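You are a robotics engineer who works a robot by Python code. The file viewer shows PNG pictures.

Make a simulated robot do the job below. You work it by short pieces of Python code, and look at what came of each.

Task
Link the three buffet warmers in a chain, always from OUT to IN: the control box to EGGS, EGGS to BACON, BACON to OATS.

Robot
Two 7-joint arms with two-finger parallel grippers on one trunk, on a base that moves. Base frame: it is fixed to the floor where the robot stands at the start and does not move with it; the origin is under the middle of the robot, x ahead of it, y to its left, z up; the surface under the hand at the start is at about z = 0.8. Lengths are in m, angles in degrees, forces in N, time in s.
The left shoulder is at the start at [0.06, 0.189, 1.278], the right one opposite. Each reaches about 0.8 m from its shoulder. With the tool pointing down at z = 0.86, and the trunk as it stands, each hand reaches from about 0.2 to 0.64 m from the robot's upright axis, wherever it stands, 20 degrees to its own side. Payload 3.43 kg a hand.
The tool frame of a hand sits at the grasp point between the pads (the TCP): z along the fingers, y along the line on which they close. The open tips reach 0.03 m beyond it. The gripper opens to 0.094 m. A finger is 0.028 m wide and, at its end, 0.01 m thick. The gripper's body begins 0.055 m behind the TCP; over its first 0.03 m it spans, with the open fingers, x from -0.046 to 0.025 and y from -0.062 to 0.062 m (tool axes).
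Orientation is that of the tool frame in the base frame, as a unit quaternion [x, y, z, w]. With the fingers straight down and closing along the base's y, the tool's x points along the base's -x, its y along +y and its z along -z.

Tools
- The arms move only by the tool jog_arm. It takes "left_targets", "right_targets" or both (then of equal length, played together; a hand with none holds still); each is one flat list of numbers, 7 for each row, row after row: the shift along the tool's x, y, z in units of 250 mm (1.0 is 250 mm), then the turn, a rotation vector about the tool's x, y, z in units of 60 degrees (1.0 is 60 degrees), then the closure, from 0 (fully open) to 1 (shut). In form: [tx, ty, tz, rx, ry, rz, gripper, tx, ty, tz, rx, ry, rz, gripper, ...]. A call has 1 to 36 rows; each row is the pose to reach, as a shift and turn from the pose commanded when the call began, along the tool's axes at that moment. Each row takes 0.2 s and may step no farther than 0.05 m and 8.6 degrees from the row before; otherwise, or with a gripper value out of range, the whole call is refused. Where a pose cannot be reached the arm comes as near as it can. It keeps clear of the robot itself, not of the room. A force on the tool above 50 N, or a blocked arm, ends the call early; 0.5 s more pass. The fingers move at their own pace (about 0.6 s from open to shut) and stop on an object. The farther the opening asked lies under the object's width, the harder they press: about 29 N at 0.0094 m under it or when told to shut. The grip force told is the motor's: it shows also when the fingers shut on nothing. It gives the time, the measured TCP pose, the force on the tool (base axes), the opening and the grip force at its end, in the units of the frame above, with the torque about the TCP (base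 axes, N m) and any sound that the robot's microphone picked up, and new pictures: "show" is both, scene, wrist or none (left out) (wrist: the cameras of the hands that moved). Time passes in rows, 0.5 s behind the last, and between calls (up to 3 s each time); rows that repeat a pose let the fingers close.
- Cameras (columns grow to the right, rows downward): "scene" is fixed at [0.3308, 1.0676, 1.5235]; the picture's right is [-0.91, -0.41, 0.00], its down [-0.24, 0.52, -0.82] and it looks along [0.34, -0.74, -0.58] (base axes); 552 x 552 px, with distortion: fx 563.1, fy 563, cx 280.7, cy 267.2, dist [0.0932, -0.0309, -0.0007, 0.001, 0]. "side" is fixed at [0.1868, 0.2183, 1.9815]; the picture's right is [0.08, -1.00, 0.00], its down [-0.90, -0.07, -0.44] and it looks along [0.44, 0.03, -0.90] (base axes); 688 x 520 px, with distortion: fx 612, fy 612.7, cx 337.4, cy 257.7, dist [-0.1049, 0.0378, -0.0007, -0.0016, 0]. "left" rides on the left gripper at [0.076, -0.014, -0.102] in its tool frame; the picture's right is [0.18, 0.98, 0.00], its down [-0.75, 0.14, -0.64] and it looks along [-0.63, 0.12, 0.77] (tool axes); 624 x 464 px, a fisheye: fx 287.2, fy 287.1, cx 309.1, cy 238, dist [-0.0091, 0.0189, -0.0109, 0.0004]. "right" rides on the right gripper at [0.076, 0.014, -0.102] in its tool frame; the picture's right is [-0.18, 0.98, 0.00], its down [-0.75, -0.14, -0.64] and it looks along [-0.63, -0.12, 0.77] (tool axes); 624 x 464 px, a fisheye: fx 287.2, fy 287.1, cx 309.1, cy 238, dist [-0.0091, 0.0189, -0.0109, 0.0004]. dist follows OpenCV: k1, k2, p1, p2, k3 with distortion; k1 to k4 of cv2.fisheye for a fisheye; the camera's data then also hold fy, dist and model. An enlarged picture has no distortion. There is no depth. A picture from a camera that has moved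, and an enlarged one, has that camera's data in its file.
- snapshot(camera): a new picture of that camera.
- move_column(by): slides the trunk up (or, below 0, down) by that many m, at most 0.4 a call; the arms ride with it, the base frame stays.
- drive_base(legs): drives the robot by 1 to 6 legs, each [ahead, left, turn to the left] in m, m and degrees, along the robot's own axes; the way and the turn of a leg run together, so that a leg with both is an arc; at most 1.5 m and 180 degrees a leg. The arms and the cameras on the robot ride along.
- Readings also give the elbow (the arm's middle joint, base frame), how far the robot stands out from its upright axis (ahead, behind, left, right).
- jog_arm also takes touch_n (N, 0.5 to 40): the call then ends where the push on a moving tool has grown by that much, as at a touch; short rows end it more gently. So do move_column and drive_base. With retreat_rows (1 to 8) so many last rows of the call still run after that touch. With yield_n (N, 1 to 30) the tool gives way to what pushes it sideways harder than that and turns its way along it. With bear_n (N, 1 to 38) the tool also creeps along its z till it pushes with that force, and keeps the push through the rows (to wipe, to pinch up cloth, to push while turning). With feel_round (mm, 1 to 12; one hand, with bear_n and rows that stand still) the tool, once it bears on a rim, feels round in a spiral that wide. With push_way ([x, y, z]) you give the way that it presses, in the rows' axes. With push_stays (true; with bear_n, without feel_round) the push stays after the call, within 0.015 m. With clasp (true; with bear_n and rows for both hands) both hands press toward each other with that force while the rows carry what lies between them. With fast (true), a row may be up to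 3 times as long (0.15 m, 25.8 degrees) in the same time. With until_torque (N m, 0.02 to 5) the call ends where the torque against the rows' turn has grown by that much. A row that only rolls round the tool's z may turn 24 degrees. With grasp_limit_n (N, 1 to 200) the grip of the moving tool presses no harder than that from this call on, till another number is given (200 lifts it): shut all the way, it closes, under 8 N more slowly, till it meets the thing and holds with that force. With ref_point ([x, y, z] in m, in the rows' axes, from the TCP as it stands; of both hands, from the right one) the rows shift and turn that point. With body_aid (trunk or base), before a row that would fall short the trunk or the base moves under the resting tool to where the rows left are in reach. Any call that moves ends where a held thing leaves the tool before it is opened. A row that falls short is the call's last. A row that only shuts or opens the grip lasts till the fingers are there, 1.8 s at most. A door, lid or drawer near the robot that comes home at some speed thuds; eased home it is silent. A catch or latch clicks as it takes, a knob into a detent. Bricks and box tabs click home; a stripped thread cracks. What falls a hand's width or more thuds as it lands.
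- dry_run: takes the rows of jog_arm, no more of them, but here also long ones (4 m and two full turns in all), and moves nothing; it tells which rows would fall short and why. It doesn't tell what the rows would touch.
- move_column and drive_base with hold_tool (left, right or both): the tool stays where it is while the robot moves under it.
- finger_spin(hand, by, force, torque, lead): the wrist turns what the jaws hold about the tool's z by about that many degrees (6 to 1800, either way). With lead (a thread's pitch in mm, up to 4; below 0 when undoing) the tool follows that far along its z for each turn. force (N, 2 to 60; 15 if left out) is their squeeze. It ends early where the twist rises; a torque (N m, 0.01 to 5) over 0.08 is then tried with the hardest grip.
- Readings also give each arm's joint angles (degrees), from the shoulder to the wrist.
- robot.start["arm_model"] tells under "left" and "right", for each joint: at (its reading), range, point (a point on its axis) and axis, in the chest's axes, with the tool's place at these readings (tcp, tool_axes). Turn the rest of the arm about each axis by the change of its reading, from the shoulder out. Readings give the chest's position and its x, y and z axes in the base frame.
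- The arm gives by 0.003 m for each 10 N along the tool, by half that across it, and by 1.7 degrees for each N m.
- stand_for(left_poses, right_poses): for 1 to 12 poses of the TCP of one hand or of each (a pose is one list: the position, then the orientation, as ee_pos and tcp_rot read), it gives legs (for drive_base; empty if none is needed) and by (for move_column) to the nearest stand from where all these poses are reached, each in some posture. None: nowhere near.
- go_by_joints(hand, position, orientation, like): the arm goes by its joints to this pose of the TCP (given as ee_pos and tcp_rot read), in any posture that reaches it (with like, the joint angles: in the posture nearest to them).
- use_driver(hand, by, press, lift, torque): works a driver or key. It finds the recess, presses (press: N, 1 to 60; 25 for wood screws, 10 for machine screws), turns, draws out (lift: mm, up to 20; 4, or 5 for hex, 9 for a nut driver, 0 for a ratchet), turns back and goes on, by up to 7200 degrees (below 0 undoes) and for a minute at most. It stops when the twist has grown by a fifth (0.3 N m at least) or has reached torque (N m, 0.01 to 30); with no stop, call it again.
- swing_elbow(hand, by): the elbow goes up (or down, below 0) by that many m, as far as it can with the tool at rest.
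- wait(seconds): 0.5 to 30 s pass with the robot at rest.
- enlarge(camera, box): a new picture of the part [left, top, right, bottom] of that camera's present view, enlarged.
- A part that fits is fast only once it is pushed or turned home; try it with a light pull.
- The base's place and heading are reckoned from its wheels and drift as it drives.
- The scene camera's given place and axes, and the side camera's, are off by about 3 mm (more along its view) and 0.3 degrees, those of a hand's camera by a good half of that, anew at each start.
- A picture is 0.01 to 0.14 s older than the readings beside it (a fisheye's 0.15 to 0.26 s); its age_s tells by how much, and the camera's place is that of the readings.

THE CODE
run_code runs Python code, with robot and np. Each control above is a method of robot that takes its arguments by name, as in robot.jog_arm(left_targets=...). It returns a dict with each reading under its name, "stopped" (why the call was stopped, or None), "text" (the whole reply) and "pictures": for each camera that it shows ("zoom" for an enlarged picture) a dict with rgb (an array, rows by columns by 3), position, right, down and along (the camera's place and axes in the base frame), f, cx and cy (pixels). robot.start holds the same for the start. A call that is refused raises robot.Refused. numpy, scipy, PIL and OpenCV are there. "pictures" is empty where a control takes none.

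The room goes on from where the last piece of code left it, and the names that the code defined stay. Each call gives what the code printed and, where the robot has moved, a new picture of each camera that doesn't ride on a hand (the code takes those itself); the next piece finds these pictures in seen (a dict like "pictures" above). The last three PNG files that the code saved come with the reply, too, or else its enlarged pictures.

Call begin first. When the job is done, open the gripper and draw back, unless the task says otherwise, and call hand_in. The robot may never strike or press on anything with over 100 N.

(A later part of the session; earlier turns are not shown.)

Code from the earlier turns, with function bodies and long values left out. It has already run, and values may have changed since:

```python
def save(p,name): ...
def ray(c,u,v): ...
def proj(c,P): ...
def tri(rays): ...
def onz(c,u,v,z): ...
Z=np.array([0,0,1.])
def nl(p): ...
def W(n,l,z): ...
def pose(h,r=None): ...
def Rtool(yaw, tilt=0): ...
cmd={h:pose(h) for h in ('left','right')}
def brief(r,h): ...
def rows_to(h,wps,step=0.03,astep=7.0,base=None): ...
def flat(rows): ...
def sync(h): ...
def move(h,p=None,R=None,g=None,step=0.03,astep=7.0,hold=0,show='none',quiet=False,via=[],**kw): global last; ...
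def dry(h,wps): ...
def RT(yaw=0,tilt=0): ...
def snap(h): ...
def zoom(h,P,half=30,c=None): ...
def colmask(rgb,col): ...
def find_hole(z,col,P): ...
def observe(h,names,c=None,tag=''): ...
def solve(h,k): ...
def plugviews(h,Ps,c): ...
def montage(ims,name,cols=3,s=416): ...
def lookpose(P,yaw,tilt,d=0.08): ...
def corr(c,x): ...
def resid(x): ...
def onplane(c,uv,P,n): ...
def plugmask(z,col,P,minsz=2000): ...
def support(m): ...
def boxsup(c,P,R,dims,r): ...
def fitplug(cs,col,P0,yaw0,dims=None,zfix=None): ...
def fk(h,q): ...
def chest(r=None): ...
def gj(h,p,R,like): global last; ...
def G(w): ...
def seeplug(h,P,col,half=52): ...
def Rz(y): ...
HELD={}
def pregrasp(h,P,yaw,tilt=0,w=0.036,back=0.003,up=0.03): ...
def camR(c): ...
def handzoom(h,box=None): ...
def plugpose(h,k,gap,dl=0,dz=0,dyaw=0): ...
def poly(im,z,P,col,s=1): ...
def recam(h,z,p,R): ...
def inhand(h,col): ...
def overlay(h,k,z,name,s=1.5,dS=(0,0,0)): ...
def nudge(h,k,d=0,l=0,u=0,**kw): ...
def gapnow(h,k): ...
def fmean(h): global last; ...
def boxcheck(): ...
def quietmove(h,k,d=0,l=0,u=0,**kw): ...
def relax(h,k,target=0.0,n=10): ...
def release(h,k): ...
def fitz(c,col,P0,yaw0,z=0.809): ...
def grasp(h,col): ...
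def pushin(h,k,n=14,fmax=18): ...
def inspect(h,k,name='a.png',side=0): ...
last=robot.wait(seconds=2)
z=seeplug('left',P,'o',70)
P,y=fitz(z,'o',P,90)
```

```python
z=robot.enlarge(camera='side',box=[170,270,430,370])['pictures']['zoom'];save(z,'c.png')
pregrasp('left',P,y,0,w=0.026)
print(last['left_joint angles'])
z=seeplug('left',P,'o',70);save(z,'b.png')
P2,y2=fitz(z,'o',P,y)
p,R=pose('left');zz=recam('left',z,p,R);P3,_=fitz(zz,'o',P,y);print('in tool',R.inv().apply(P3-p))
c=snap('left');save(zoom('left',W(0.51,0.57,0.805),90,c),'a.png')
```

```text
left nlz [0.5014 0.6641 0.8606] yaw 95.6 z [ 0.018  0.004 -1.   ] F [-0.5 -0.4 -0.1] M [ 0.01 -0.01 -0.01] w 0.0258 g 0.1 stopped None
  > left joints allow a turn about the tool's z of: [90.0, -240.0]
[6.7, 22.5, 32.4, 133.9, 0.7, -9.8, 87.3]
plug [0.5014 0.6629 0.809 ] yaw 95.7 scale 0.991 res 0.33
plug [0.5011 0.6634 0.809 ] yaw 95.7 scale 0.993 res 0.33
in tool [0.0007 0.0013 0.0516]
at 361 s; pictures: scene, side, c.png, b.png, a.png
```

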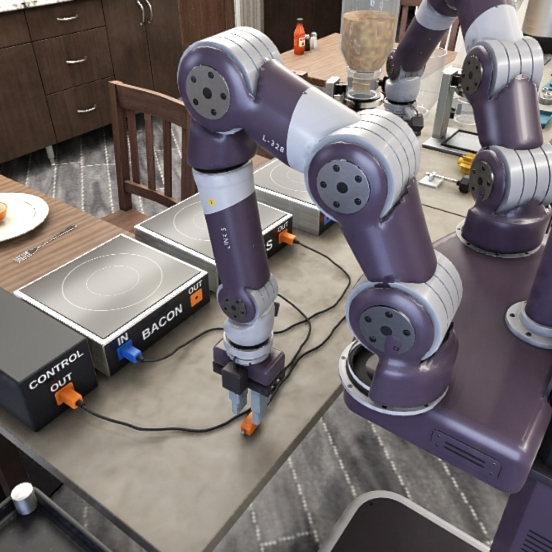

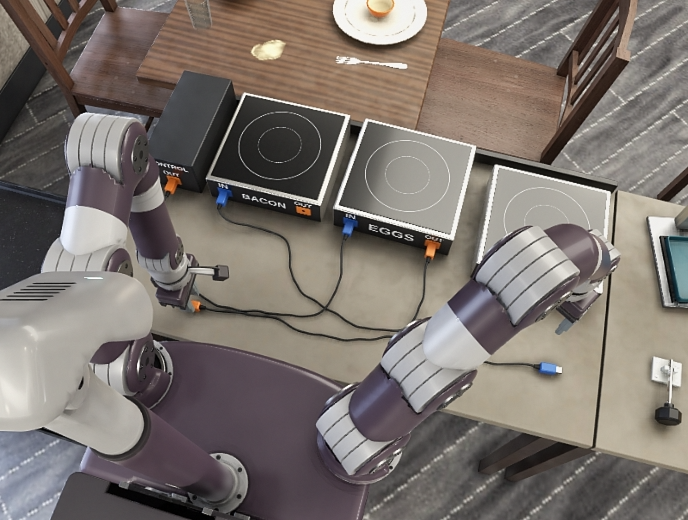

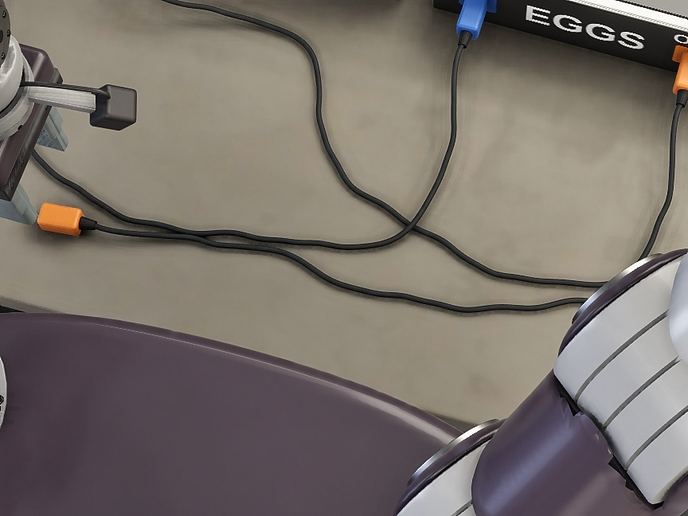

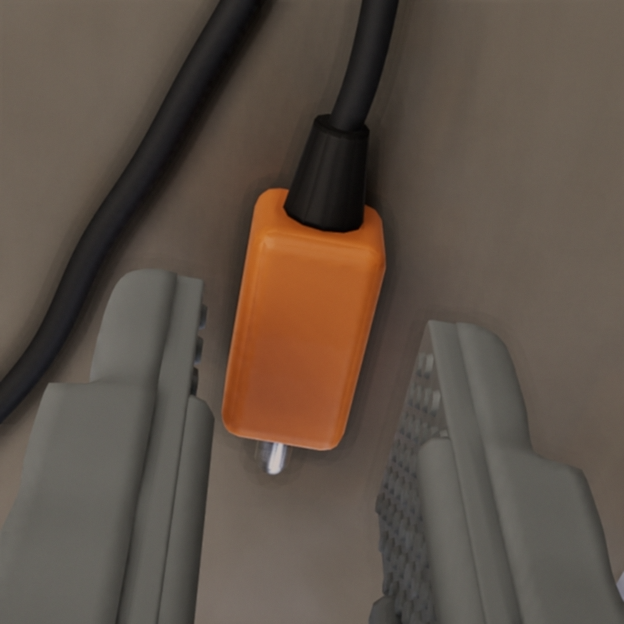

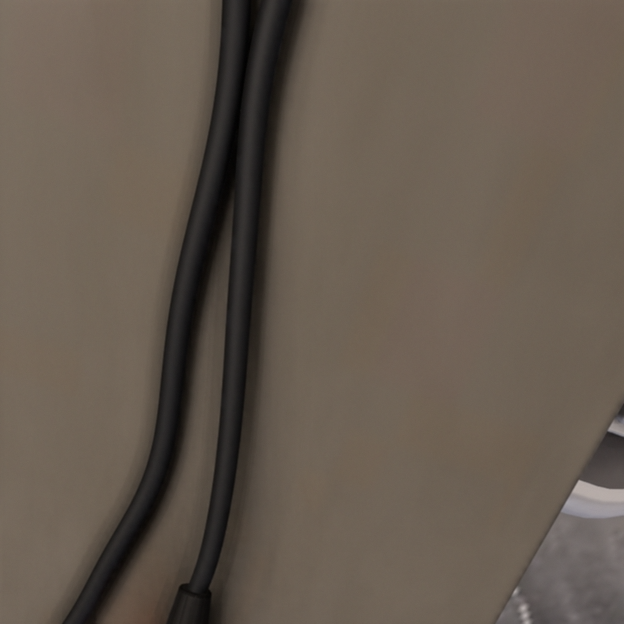

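```python
Pc=P-Rz(y).apply([0.0035,0,0])
pregrasp('left',Pc,y,0,w=0.026)
ok=grasp('left','o')
print(last['left_joint angles'])
```

```text
left nlz [0.5011 0.6616 0.8586] yaw 95.6 z [ 0.016  0.005 -1.   ] F [ 0.3 -1.   0.6] M [-0.01 -0.   -0.02] w 0.0258 g 0.0 stopped None
  > left joints allow a turn about the tool's z of: [90.0, -240.0]
left nlz [0.5013 0.6597 0.8345] yaw 95.6 z [ 0.018  0.004 -1.   ] F [0.1 0.8 2.5] M [ 0.   -0.12  0.04] w 0.0258 g 0.1 stopped stopped in row 9 (left hand): the force on the tool changed by as much as was asked; the commanded pose now lies on the row's line, as far along as the tool got
  > left joints allow a turn about the tool's z of: [90.0, -80.0] | stopped in row 9 (left hand): the force on the tool changed by as much as was asked; the commanded pose now lies on the row's line, as far along as the tool got
[5.3, 27.3, 35.3, 130.3, 0.4, -14.0, 88.9]
at 364 s; pictures: scene, side
```

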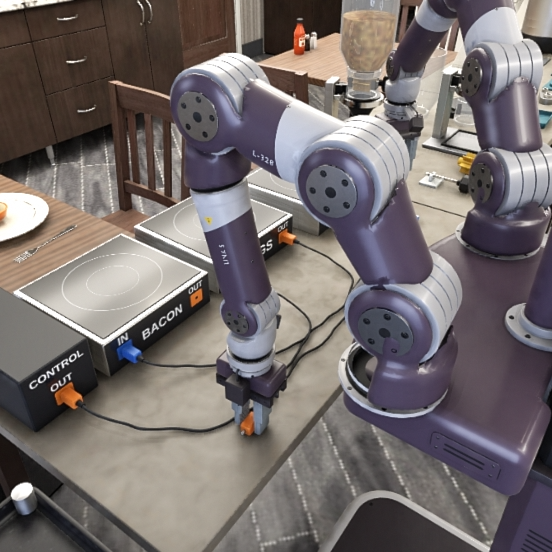

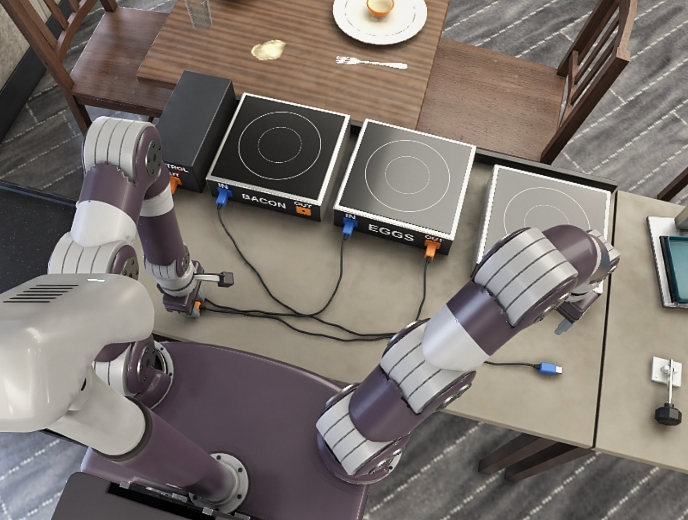

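```python
z=handzoom('left',[219,100,399,280]);save(z,'a.png')
save(robot.enlarge(camera='scene',box=[205,375,295,465])['pictures']['zoom'],'b.png')
fmean('left')
```

```text
mean F [0.5 0.2 1.2] M [ 0.017 -0.037  0.02 ] [0.5011 0.6596 0.8345]
at 365 s; pictures: scene, side, a.png, b.png
```

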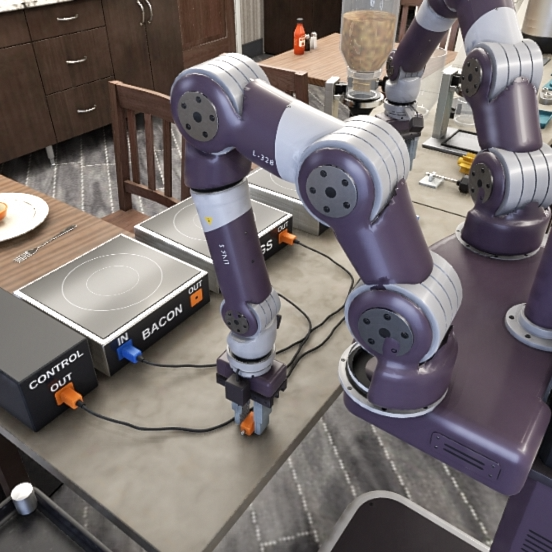

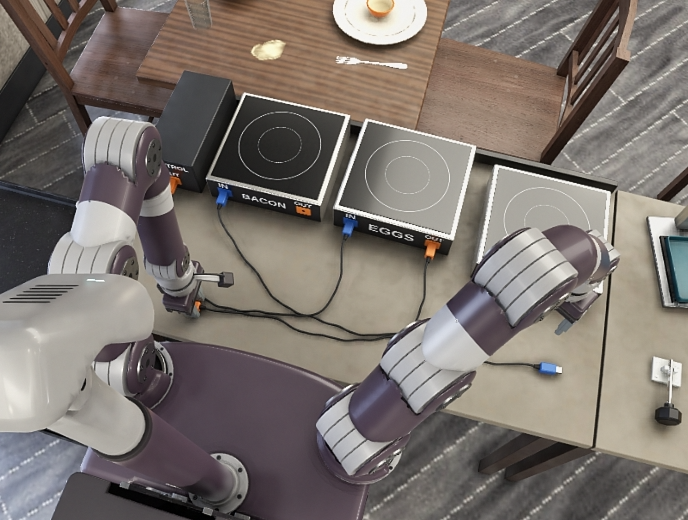

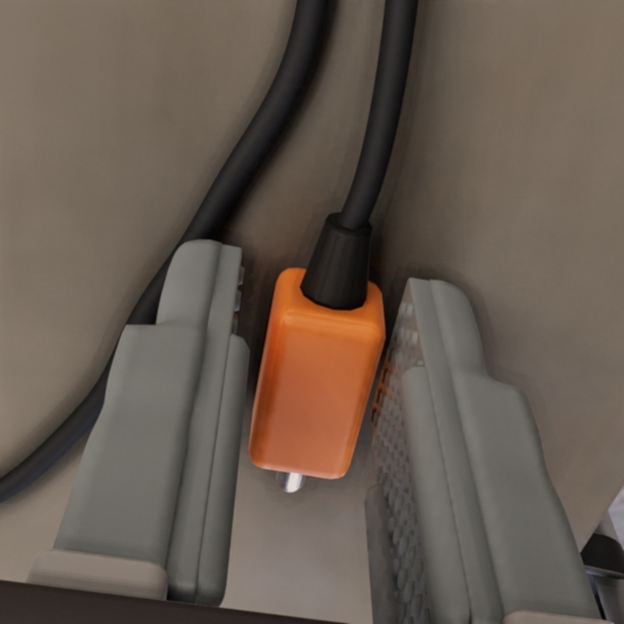

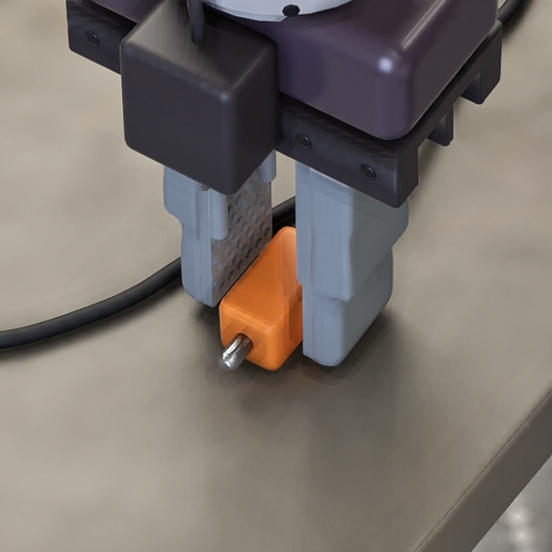

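```python
H=HELD['left'];H['tcp']=cmd['left'][0]+Z*0.0006;H['R']=cmd['left'][1]
ok=grasp('left','o')
print(last['left_joint angles'])
```

```text
left nlz [0.5011 0.659  0.8336] yaw 95.6 z [ 0.016  0.005 -1.   ] F [-0.4  0.2  0.8] M [0.01 0.02 0.02] w 0.0259 g 0.1 stopped None
  > left joints allow a turn about the tool's z of: [90.0, -80.0]
plug [0.4996 0.6628 0.809 ] yaw 95.3 scale 0.985 res 0.53
left nlz [0.5007 0.6591 0.8337] yaw 95.6 z [ 0.016  0.005 -1.   ] F [-0.4  0.9 -0.2] M [ 0.04 -0.02  0.03] w 0.0168 g 29.1 stopped None
  > left joints allow a turn about the tool's z of: [90.0, -80.0]
rot in hand [ 0.96 -0.21  0.23]
left nlz [0.5005 0.6583 0.8644] yaw 95.6 z [ 0.016  0.005 -1.   ] F [ 1.2 -0.5  0.4] M [ 0.04 -0.02  0.01] w 0.0168 g 29.6 stopped None
  > left joints allow a turn about the tool's z of: [80.0, -240.0]
in hand [-0.0035  0.0017  0.0253] shift px -12 -4 0.98 -> [-0.0034  0.0007  0.0254]
[5.0, 21.1, 32.1, 134.7, 1.1, -8.8, 88.5]
at 368 s; pictures: scene, side, a.png
```

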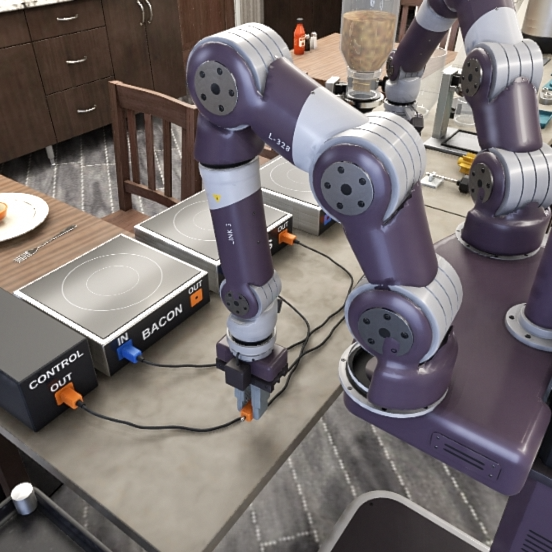

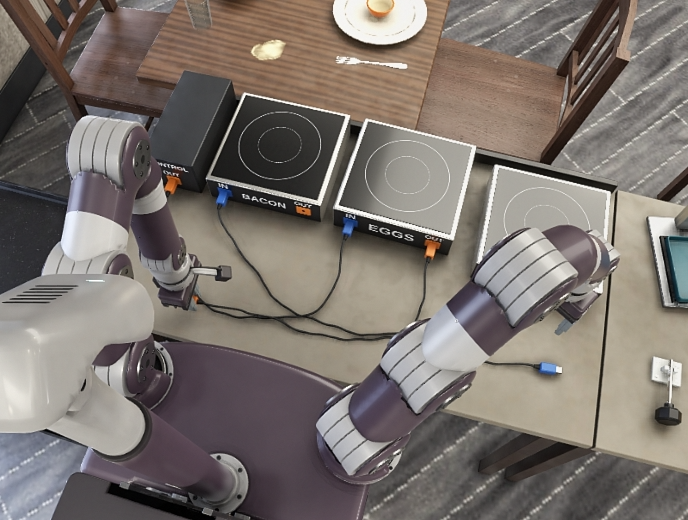

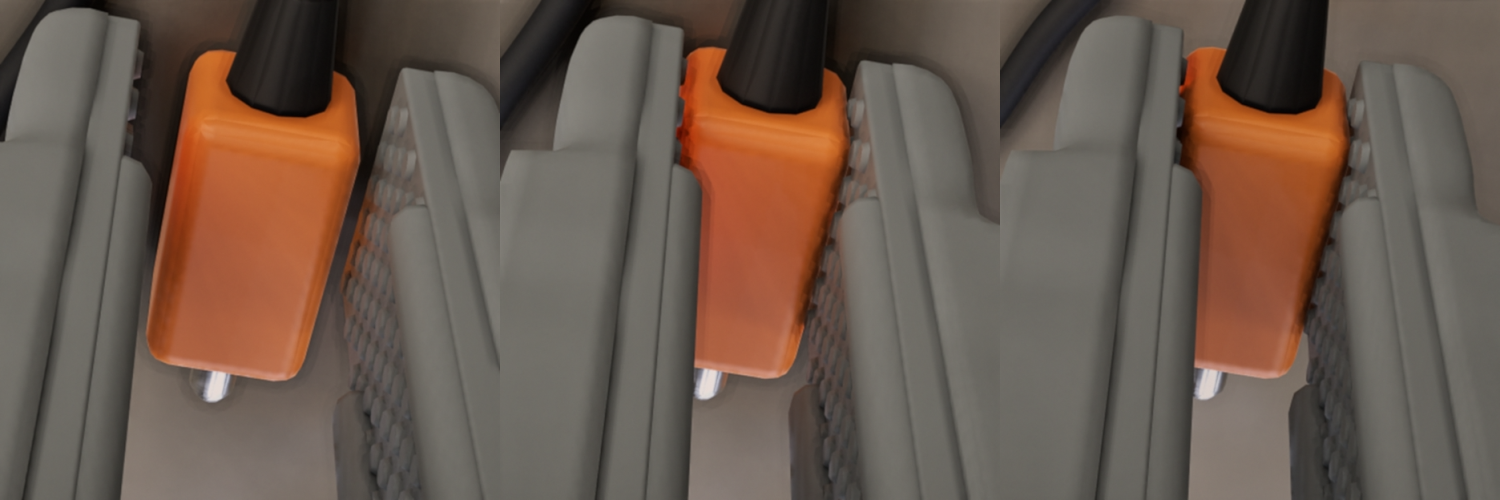

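```python
move('left',W(0.51,0.655,0.95),step=0.01);print(last['left_joint angles'])
move('left',W(0.64,0.56,0.94),RT(30),step=0.008,astep=3.5);print(last['left_joint angles'])
p,R=plugpose('left','bac_out',0.045)
move('left',p,R,step=0.008,astep=3.5,hold=2);print(last['left_joint angles'])
sync('left')
p,R=plugpose('left','bac_out',0.030)
move('left',p,R,step=0.005,hold=2)
save(snap('left'),'a.png')
z=handzoom('left',[249,170,369,290]);overlay('left','bac_out',z,'b.png')
```

```text
left nlz [0.5099 0.6524 0.9485] yaw 95.6 z [ 0.014  0.005 -1.   ] F [-0.2  0.1 -0.4] M [ 0.02  0.01 -0.01] w 0.0168 g 29.0 stopped None
  > left joints allow a turn about the tool's z of: [260.0, -80.0]
[3.4, 9.3, 16.0, 143.4, -1.1, 10.4, 92.3]
left nlz [0.6417 0.5571 0.9393] yaw 30.0 z [ 0.002  0.001 -1.   ] F [ 0.2  1.1 -0.8] M [0.03 0.01 0.02] w 0.0168 g 29.2 stopped None
  > left joints allow a turn about the tool's z of: [210.0, -130.0]
[-13.6, 28.2, 9.9, 115.4, 0.0, 26.2, 42.7]
left nlz [0.6981 0.5044 0.8592] yaw 1.0 z [-0.     0.002 -1.   ] F [-0.4  0.8  0.1] M [-0.01 -0.    0.01] w 0.0168 g 28.8 stopped None
  > left joints allow a turn about the tool's z of: [190.0, -150.0]
[-19.0, 47.8, 9.4, 95.9, -0.1, 26.7, 19.0]
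left nlz [0.7121 0.5055 0.8582] yaw 1.0 z [-0.     0.002 -1.   ] F [ 0.6 -0.2  0. ] M [ 0.   -0.01  0.02] w 0.0168 g 28.8 stopped None
  > left joints allow a turn about the tool's z of: [190.0, -150.0]
plug face rel. hole (depth,left,up) mm [-30.1   0.1  -0.1] ang [0.1 0.2 0.1] px/mm [[-1.8, 8.5], [12.0, 1.6], [-0.5, 8.7]]
at 379 s; pictures: scene, side, a.png, b.png
```

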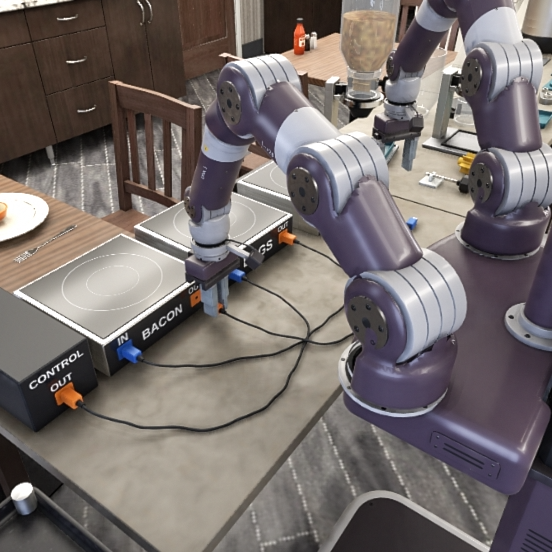

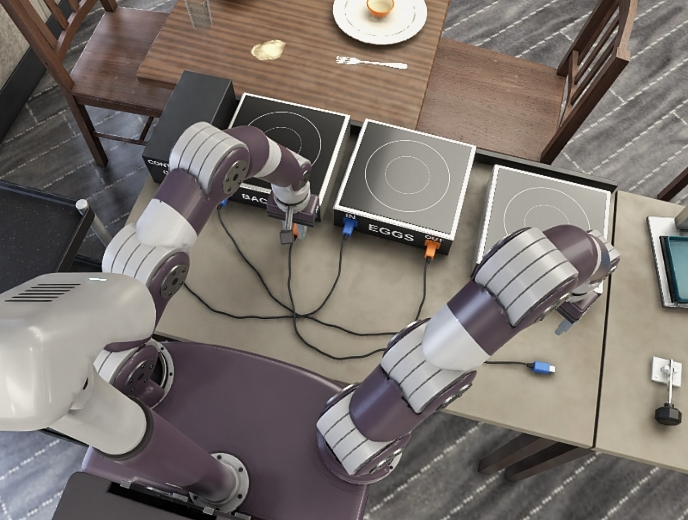

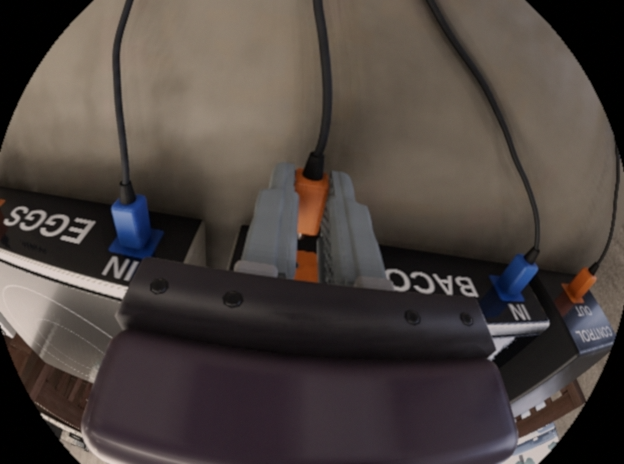

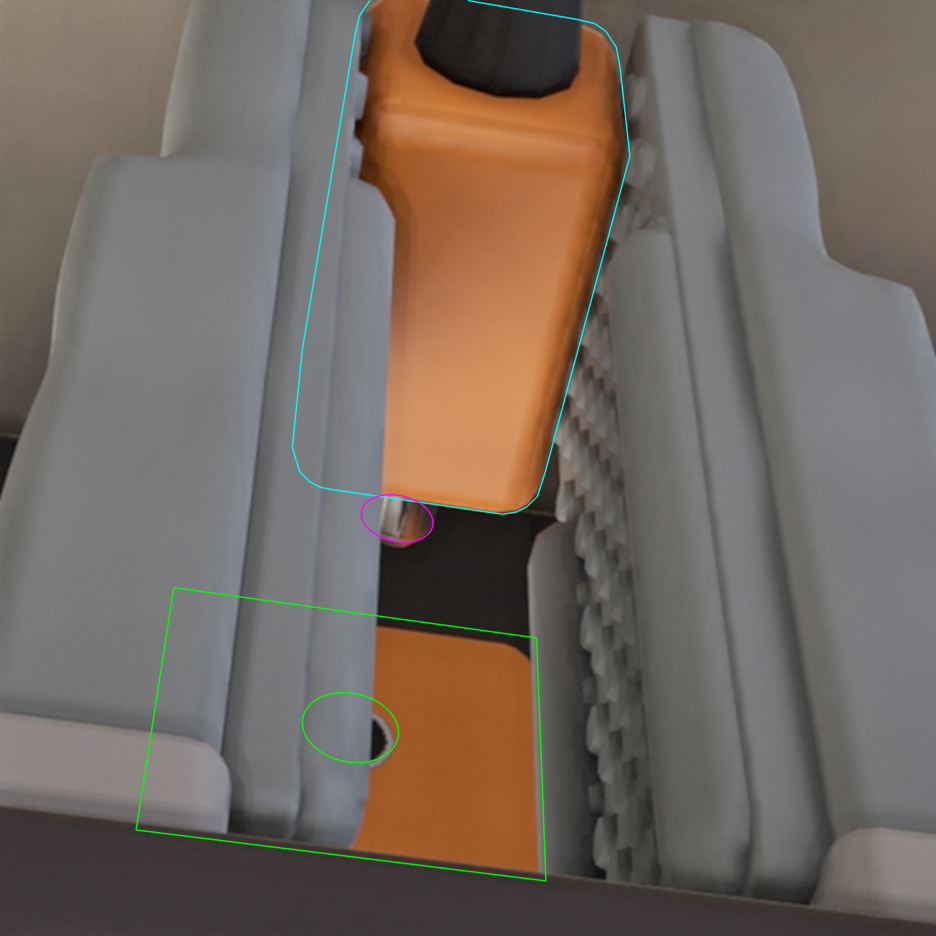

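```python
p,R=plugpose('left','bac_out',0.015,dl=-0.0002,dz=0.0005)
move('left',p,R,step=0.004,hold=3,touch_n=4)
gapnow('left','bac_out')
z=handzoom('left',[249,170,369,290]);overlay('left','bac_out',z,'b.png')
```

```text
left nlz [0.7281 0.5052 0.8589] yaw 1.0 z [-0.     0.002 -1.   ] F [-0.3  0.9  0.3] M [ 0.01  0.   -0.04] w 0.0168 g 29.1 stopped None
  > left joints allow a turn about the tool's z of: [190.0, -150.0]
  face rel. hole [-15.1  -0.6  -1. ]
plug face rel. hole (depth,left,up) mm [-15.1  -0.1   0.4] ang [0.1 0.2 0.1] px/mm [[-2.1, 9.4], [12.6, 1.8], [-0.4, 8.5]]
at 381 s; pictures: scene, side, b.png
```

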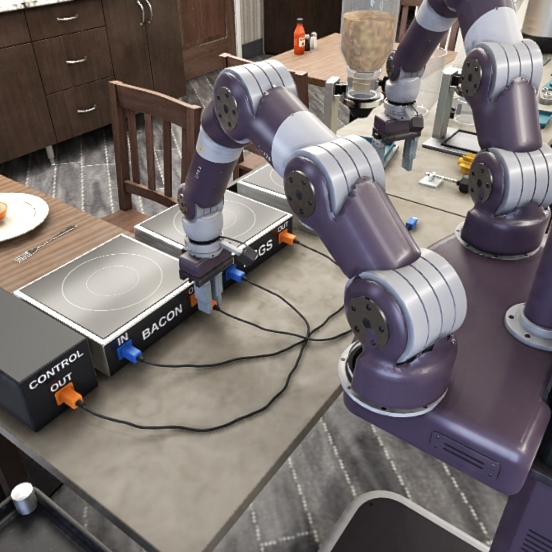

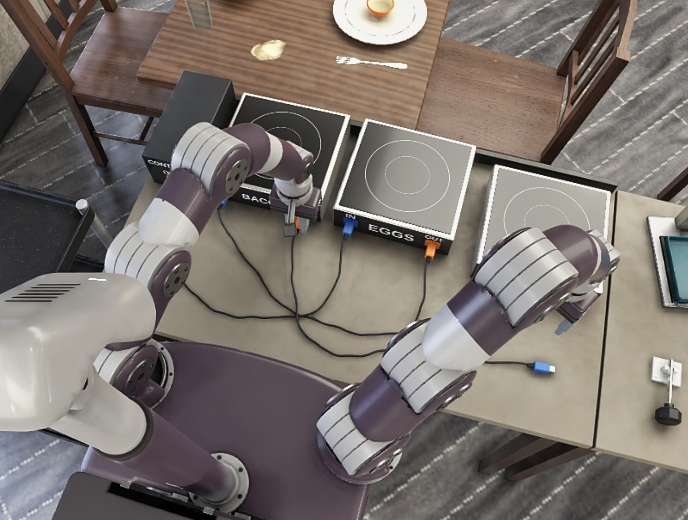

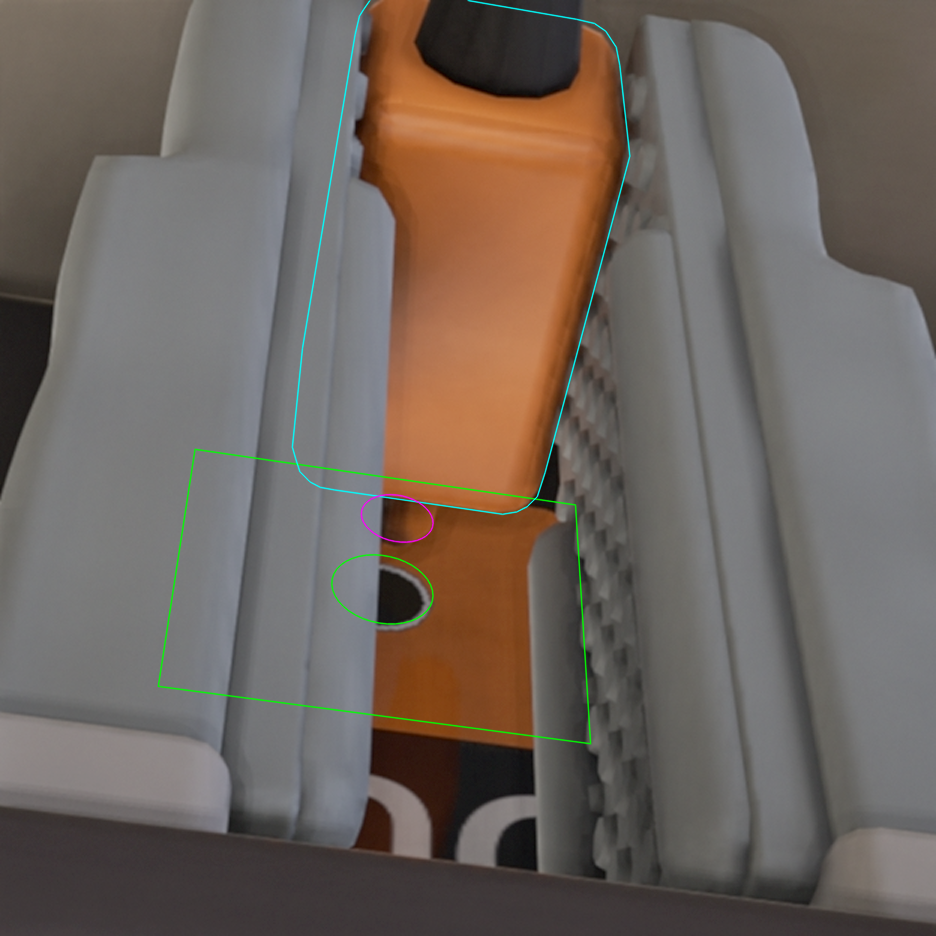

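```python
nudge('left','bac_out',0.001,0.0002,0.0002,hold=1,quiet=True)
r=nudge('left','bac_out',0.008,step=0.0007,touch_n=5)
fmean('left');gapnow('left','bac_out')
z=handzoom('left',[249,170,369,290]);overlay('left','bac_out',z,'b.png')
```

```text
> left joints allow a turn about the tool's z of: [190.0, -150.0]
left nlz [0.7348 0.5061 0.8608] yaw 1.0 z [ 0.002  0.    -1.   ] F [-2.5 -0.5  2.8] M [-0.01 -0.07 -0.01] w 0.0168 g 29.2 stopped stopped in row 11 (left hand): the force on the tool changed by as much as was asked; the commanded pose now lies on the row's line, as far along as the tool got
  > left joints allow a turn about the tool's z of: [190.0, -150.0] | stopped in row 11 (left hand): the force on the tool changed by as much as was asked; the commanded pose now lies on the row's line, as far along as the tool got
  mean F [-1.4 -0.1  2.6] M [-0.041 -0.049  0.01 ] [0.7348 0.5061 0.8608]
  face rel. hole [-8.3  0.2  1. ]
plug face rel. hole (depth,left,up) mm [-8.3  0.2  1. ] ang [0.  0.1 0.1] px/mm [[-2.1, 9.9], [12.9, 1.9], [-0.4, 8.4]]
at 385 s; pictures: scene, side, b.png
```

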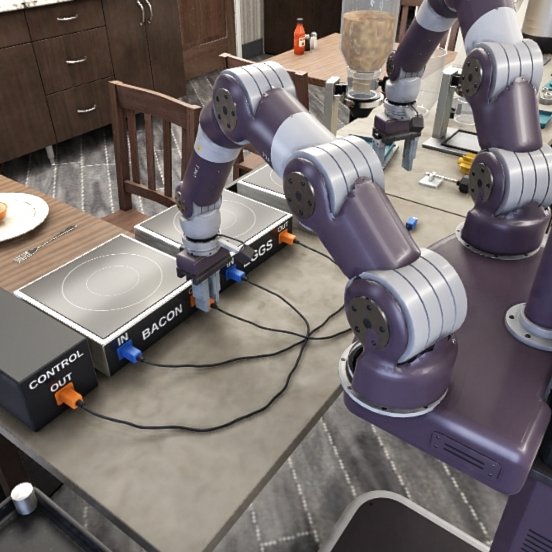

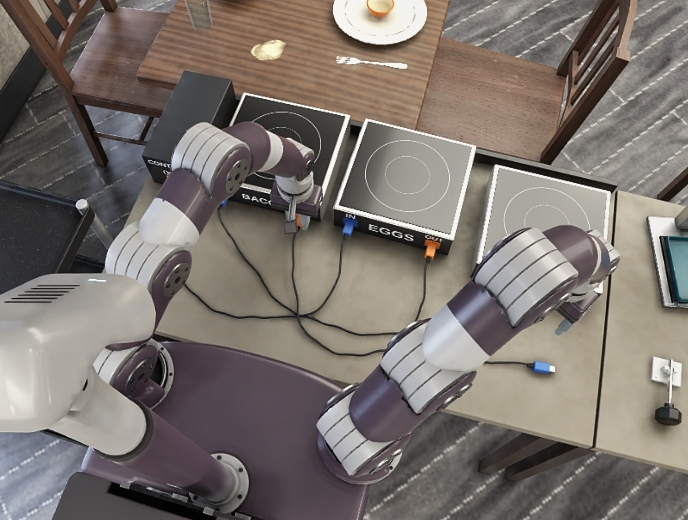

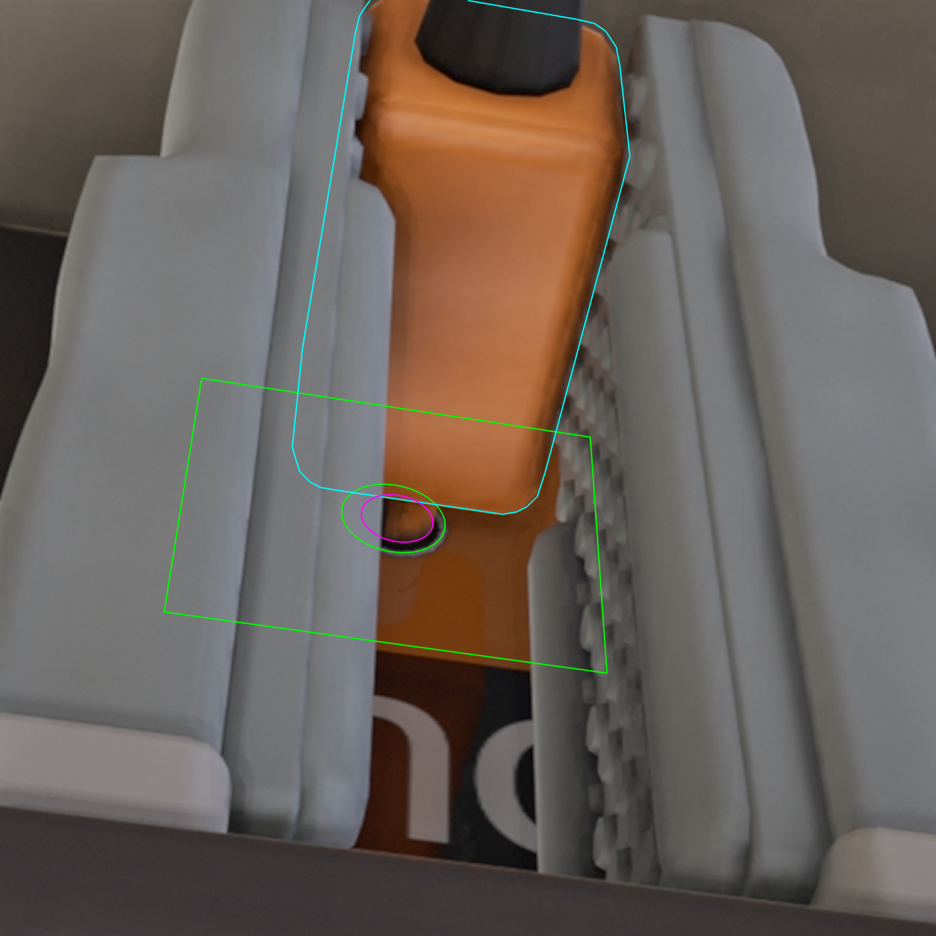

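```python
pushin('left','bac_out',fmax=16)
```

```text
mean F [-1.6 -0.   2.6] M [ 0.055 -0.071 -0.01 ] [0.7348 0.5061 0.8608]
  mean F [-3.7  0.2  2.6] M [ 0.012 -0.008  0.02 ] [0.7347 0.5046 0.8593]
  face rel. hole [-8.5 -1.3 -0.6]
  mean F [-5.  -1.2 -0.2] M [-0.054  0.173 -0.04 ] [0.7356 0.5052 0.861 ]
  face rel. hole [-7.6 -0.8  1.1]
  mean F [-8.8 -0.8  1.2] M [-0.009  0.202 -0.01 ] [0.7372 0.5059 0.8605]
  face rel. hole [-6.1 -0.   0.5]
  mean F [-10.9   0.1   2.3] M [-0.003  0.224 -0.02 ] [0.7386 0.5054 0.8599]
  face rel. hole [-4.7 -0.4 -0.1]
  mean F [-12.8  -2.3   2.2] M [-0.077  0.24  -0.08 ] [0.7385 0.5056 0.8611]
  face rel. hole [-4.9 -0.5  1.1]
  > ['heard: snap']
  mean F [-9.9 -0.2  0. ] M [-0.038  0.247 -0.01 ] [0.7424 0.5063 0.8599]
  face rel. hole [-0.9  0.2 -0.1]
  mean F [-12.2   1.3   0.7] M [0.015 0.288 0.02 ] [0.743  0.5048 0.8611]
  face rel. hole [-0.4 -1.2  1. ]
  mean F [-16.9  -0.3   1.1] M [-0.032  0.269  0.   ] [0.7431 0.5049 0.8612]
  face rel. hole [-0.5 -1.1  1. ]
snap True
  box shift px {'ctl': (0.0, 0.0, 1.0), 'bac': (0.0, 0.0, 1.0), 'egg': (0.0, 0.0, 1.0), 'oat': (0.0, 0.0, 1.0)}
plug face rel. hole (depth,left,up) mm [ 1.5 -0.4  0.7] ang [0.4 1.  0. ] px/mm [[-2.3, 10.8], [13.4, 2.0], [-0.1, 8.1]]
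at 399 s; pictures: scene, side, b.png
```

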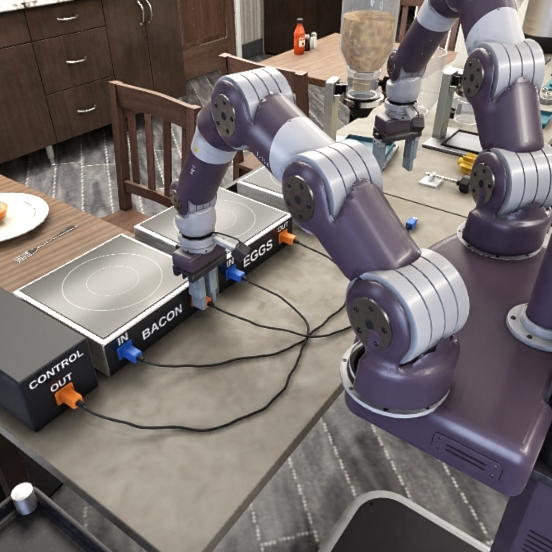

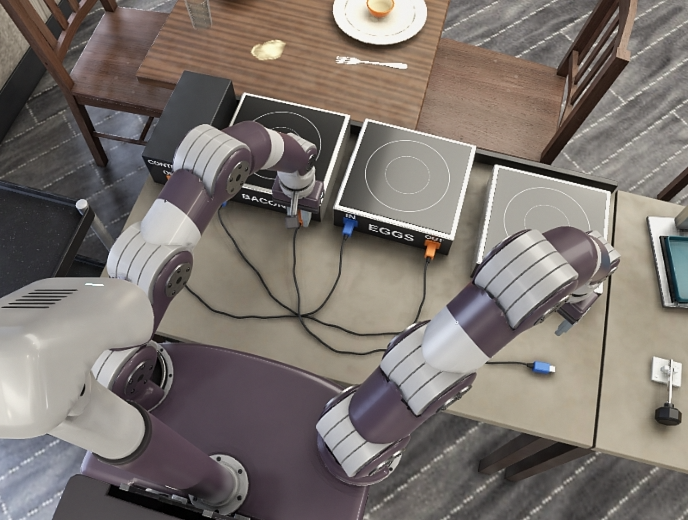

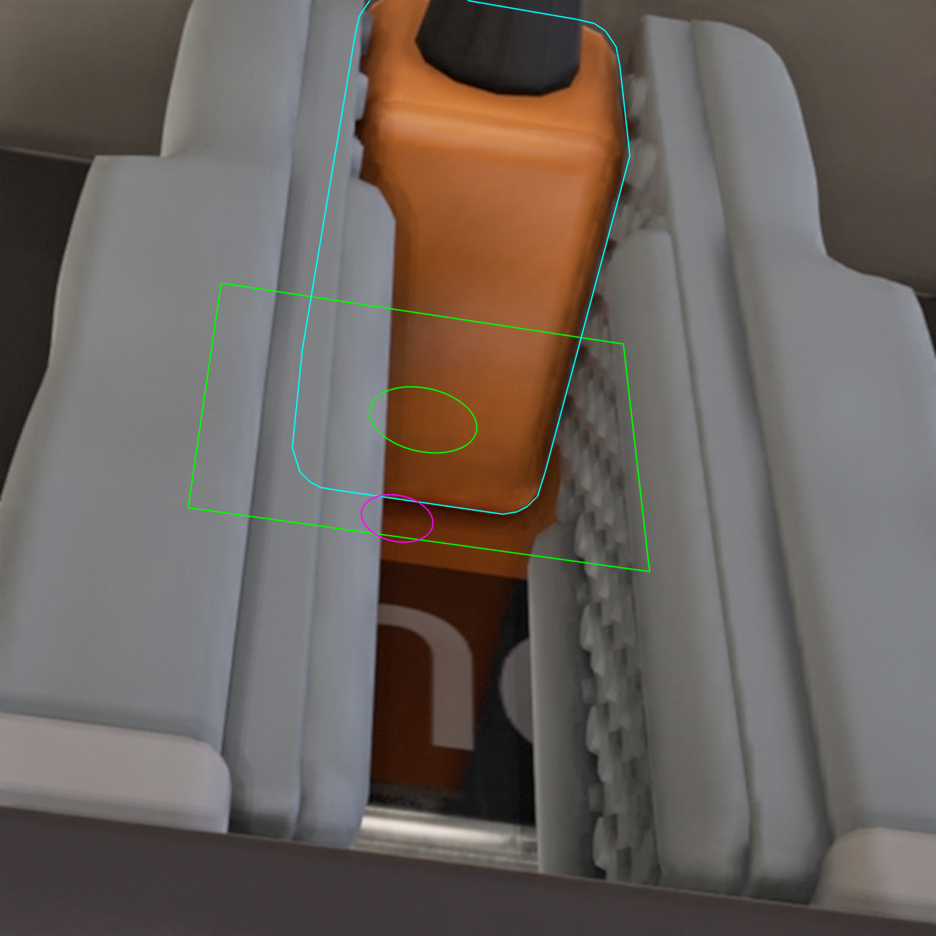

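```python
relax('left','bac_out',0);gapnow('left','bac_out')
relax('left','bac_out',3.0,4);gapnow('left','bac_out')
release('left','bac_out')
inspect('left','bac_out')
move('left',W(0.62,0.85,1.0),RT(0),quiet=True)
P=W(0.56,-0.04,0.809)
move('right',P+Z*0.11,RT(-90),g=G(0.05),hold=2)
z=seeplug('right',P,'b',70);save(z,'b.png')
P,y=fitz(z,'b',P,-90)
```

```text
mean F [-16.6  -0.4   0.8] M [-0.026  0.341 -0.02 ] [0.7431 0.5048 0.8612]
  mean F [-10.9  -1.4  -2.5] M [-0.067  0.344 -0.02 ] [0.7431 0.5049 0.8611]
  mean F [-2.6  0.5 -1.4] M [-0.017  0.19  -0.01 ] [0.7429 0.5048 0.8609]
  mean F [-2.6  0.3 -1.7] M [0.044 0.192 0.03 ] [0.7429 0.5048 0.8609]
  mean F [-0.6  0.  -3. ] M [0.007 0.175 0.01 ] [0.7428 0.5049 0.8608]
  face rel. hole [-0.4 -1.2  0.9]
  mean F [-0.6  0.3 -3.4] M [-0.003  0.173  0.   ] [0.7428 0.5049 0.8609]
  mean F [ 4.1  1.7 -2.6] M [0.049 0.01  0.04 ] [0.7425 0.5049 0.8607]
  face rel. hole [-0.5 -1.2  1. ]
  mean F [ 0.9  2.5 -1.5] M [0.037 0.017 0.06 ] [0.7425 0.5048 0.8607]
  > left joints allow a turn about the tool's z of: [190.0, -150.0]
  > left joints allow a turn about the tool's z of: [190.0, -150.0]
  > left joints allow a turn about the tool's z of: [190.0, -150.0]
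  > left joints allow a turn about the tool's z of: [180.0, -150.0]
  > left joints allow a turn about the tool's z of: [140.0, -200.0]
right nlz [ 0.5577 -0.04    0.9216] yaw -89.7 z [-0.002  0.001 -1.   ] F [-0.5 -0.1 -0.2] M [-0.01  0.02  0.01] w 0.0498 g 0.1 stopped None
  > right joints allow a turn about the tool's z of: [130.0, -210.0]
plug [ 0.5711 -0.0458  0.809 ] yaw -84.9 scale 0.995 res 0.19
at 418 s; pictures: scene, side, a.png, b.png
```

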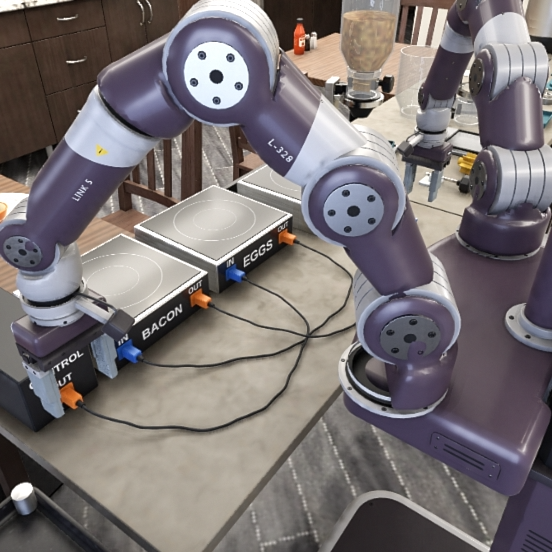

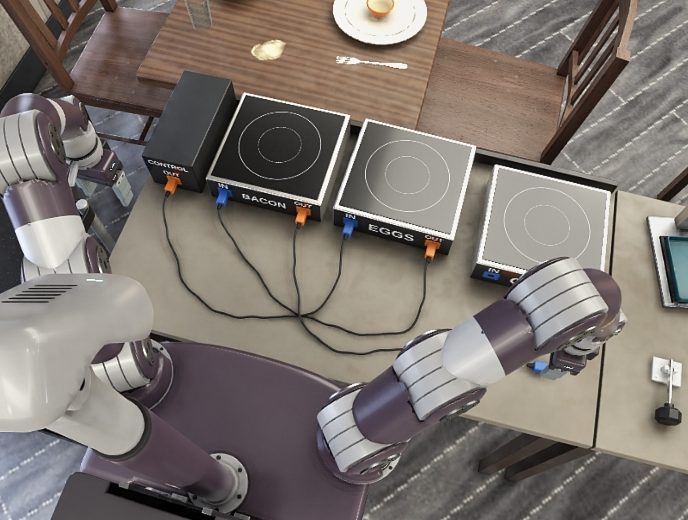

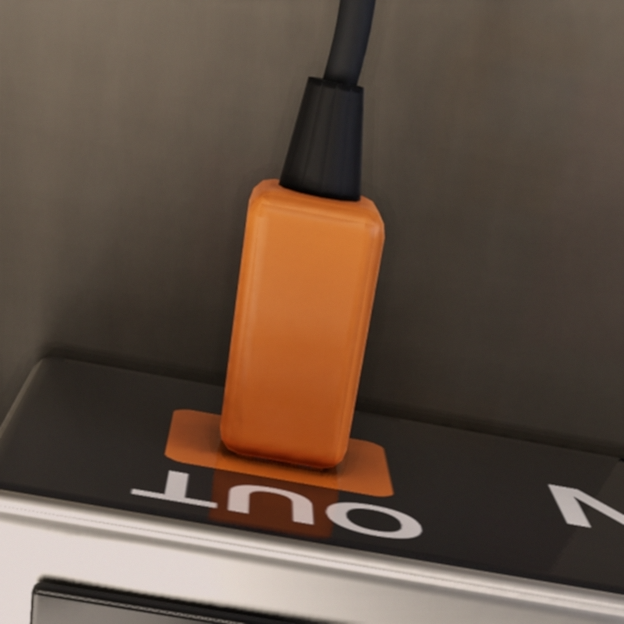

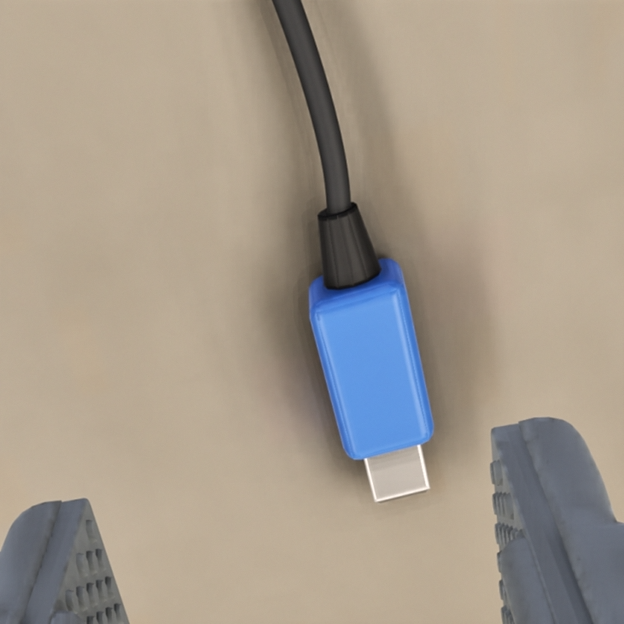

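```python
pregrasp('right',P,y,0)
z=seeplug('right',P,'b',60);P2,y2=fitz(z,'b',P,y)
if grasp('right','b'):
    move('right',W(0.62,0.03,0.875),RT(-35),step=0.008,astep=3.5)
    p,R=plugpose('right','oat_in',0.045)
    move('right',p,R,step=0.008,astep=3.5,hold=2)
    print(last['right_joint angles'])
    p,R=plugpose('right','oat_in',0.020,dz=0.0008)
    move('right',p,R,step=0.004,hold=3,touch_n=4)
    gapnow('right','oat_in')
    z=handzoom('right',[249,170,369,290]);overlay('right','oat_in',z,'b.png')
```

```text
right nlz [ 0.5684 -0.0436  0.8644] yaw -84.9 z [-0.007  0.    -1.   ] F [-0.2  0.5 -1.1] M [ 0.   -0.01  0.01] w 0.0357 g 0.1 stopped None
  > right joints allow a turn about the tool's z of: [130.0, -210.0]
plug [ 0.5715 -0.0457  0.809 ] yaw -85.2 scale 0.991 res 0.22
right nlz [ 0.5693 -0.0428  0.8333] yaw -84.9 z [-0.009  0.002 -1.   ] F [ 0.1 -0.2  0.1] M [ 0.01 -0.03  0.  ] w 0.0357 g 0.0 stopped None
  > right joints allow a turn about the tool's z of: [130.0, -210.0]
plug [ 0.5721 -0.0437  0.809 ] yaw -85.1 scale 0.960 res 0.46
right nlz [ 0.5699 -0.0431  0.8348] yaw -84.9 z [ 0.001 -0.006 -1.   ] F [-0.4  0.5 -0.1] M [ 0.   -0.02  0.01] w 0.0168 g 28.3 stopped None
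  > right joints allow a turn about the tool's z of: [130.0, -210.0]
rot in hand [-0.02 -0.32  0.03]
right nlz [ 0.5672 -0.0416  0.8638] yaw -84.9 z [ 0.001 -0.006 -1.   ] F [-0.3  0.3 -0.9] M [0.01 0.02 0.01] w 0.0168 g 29.1 stopped None
  > right joints allow a turn about the tool's z of: [130.0, -210.0]
in hand [-0.0011  0.0021  0.0234] shift px -8 16 0.86 -> [-0.0023  0.0013  0.0234]
right nlz [0.6166 0.0313 0.8786] yaw -34.9 z [ 0.005 -0.003 -1.   ] F [-0.8  0.7 -1.1] M [-0.   -0.05 -0.02] w 0.0168 g 28.9 stopped None
  > right joints allow a turn about the tool's z of: [170.0, -170.0]
right nlz [0.6608 0.0894 0.8608] yaw 0.7 z [ 0.004 -0.004 -1.   ] F [-0.1 -0.  -0.4] M [ 0.   -0.02  0.  ] w 0.0168 g 28.9 stopped None
  > right joints allow a turn about the tool's z of: [200.0, -140.0]
[26.3, 44.5, 9.9, 103.5, -0.2, 21.7, -25.9]
right nlz [0.6836 0.0892 0.8609] yaw 0.7 z [ 0.004 -0.004 -1.   ] F [ 0.1 -0.9 -0.2] M [ 0.01 -0.02  0.  ] w 0.0168 g 28.6 stopped None
  > right joints allow a turn about the tool's z of: [190.0, -140.0]
  face rel. hole [-22.9   1.1   2.9]
plug face rel. hole (depth,left,up) mm [-20.   -0.2   0.8] ang [-0.2  0.1 -0.2] px/mm [[1.9, 9.1], [12.5, -1.7], [0.5, 8.6]]
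at 433 s; pictures: scene, side, a.png, b.png
```

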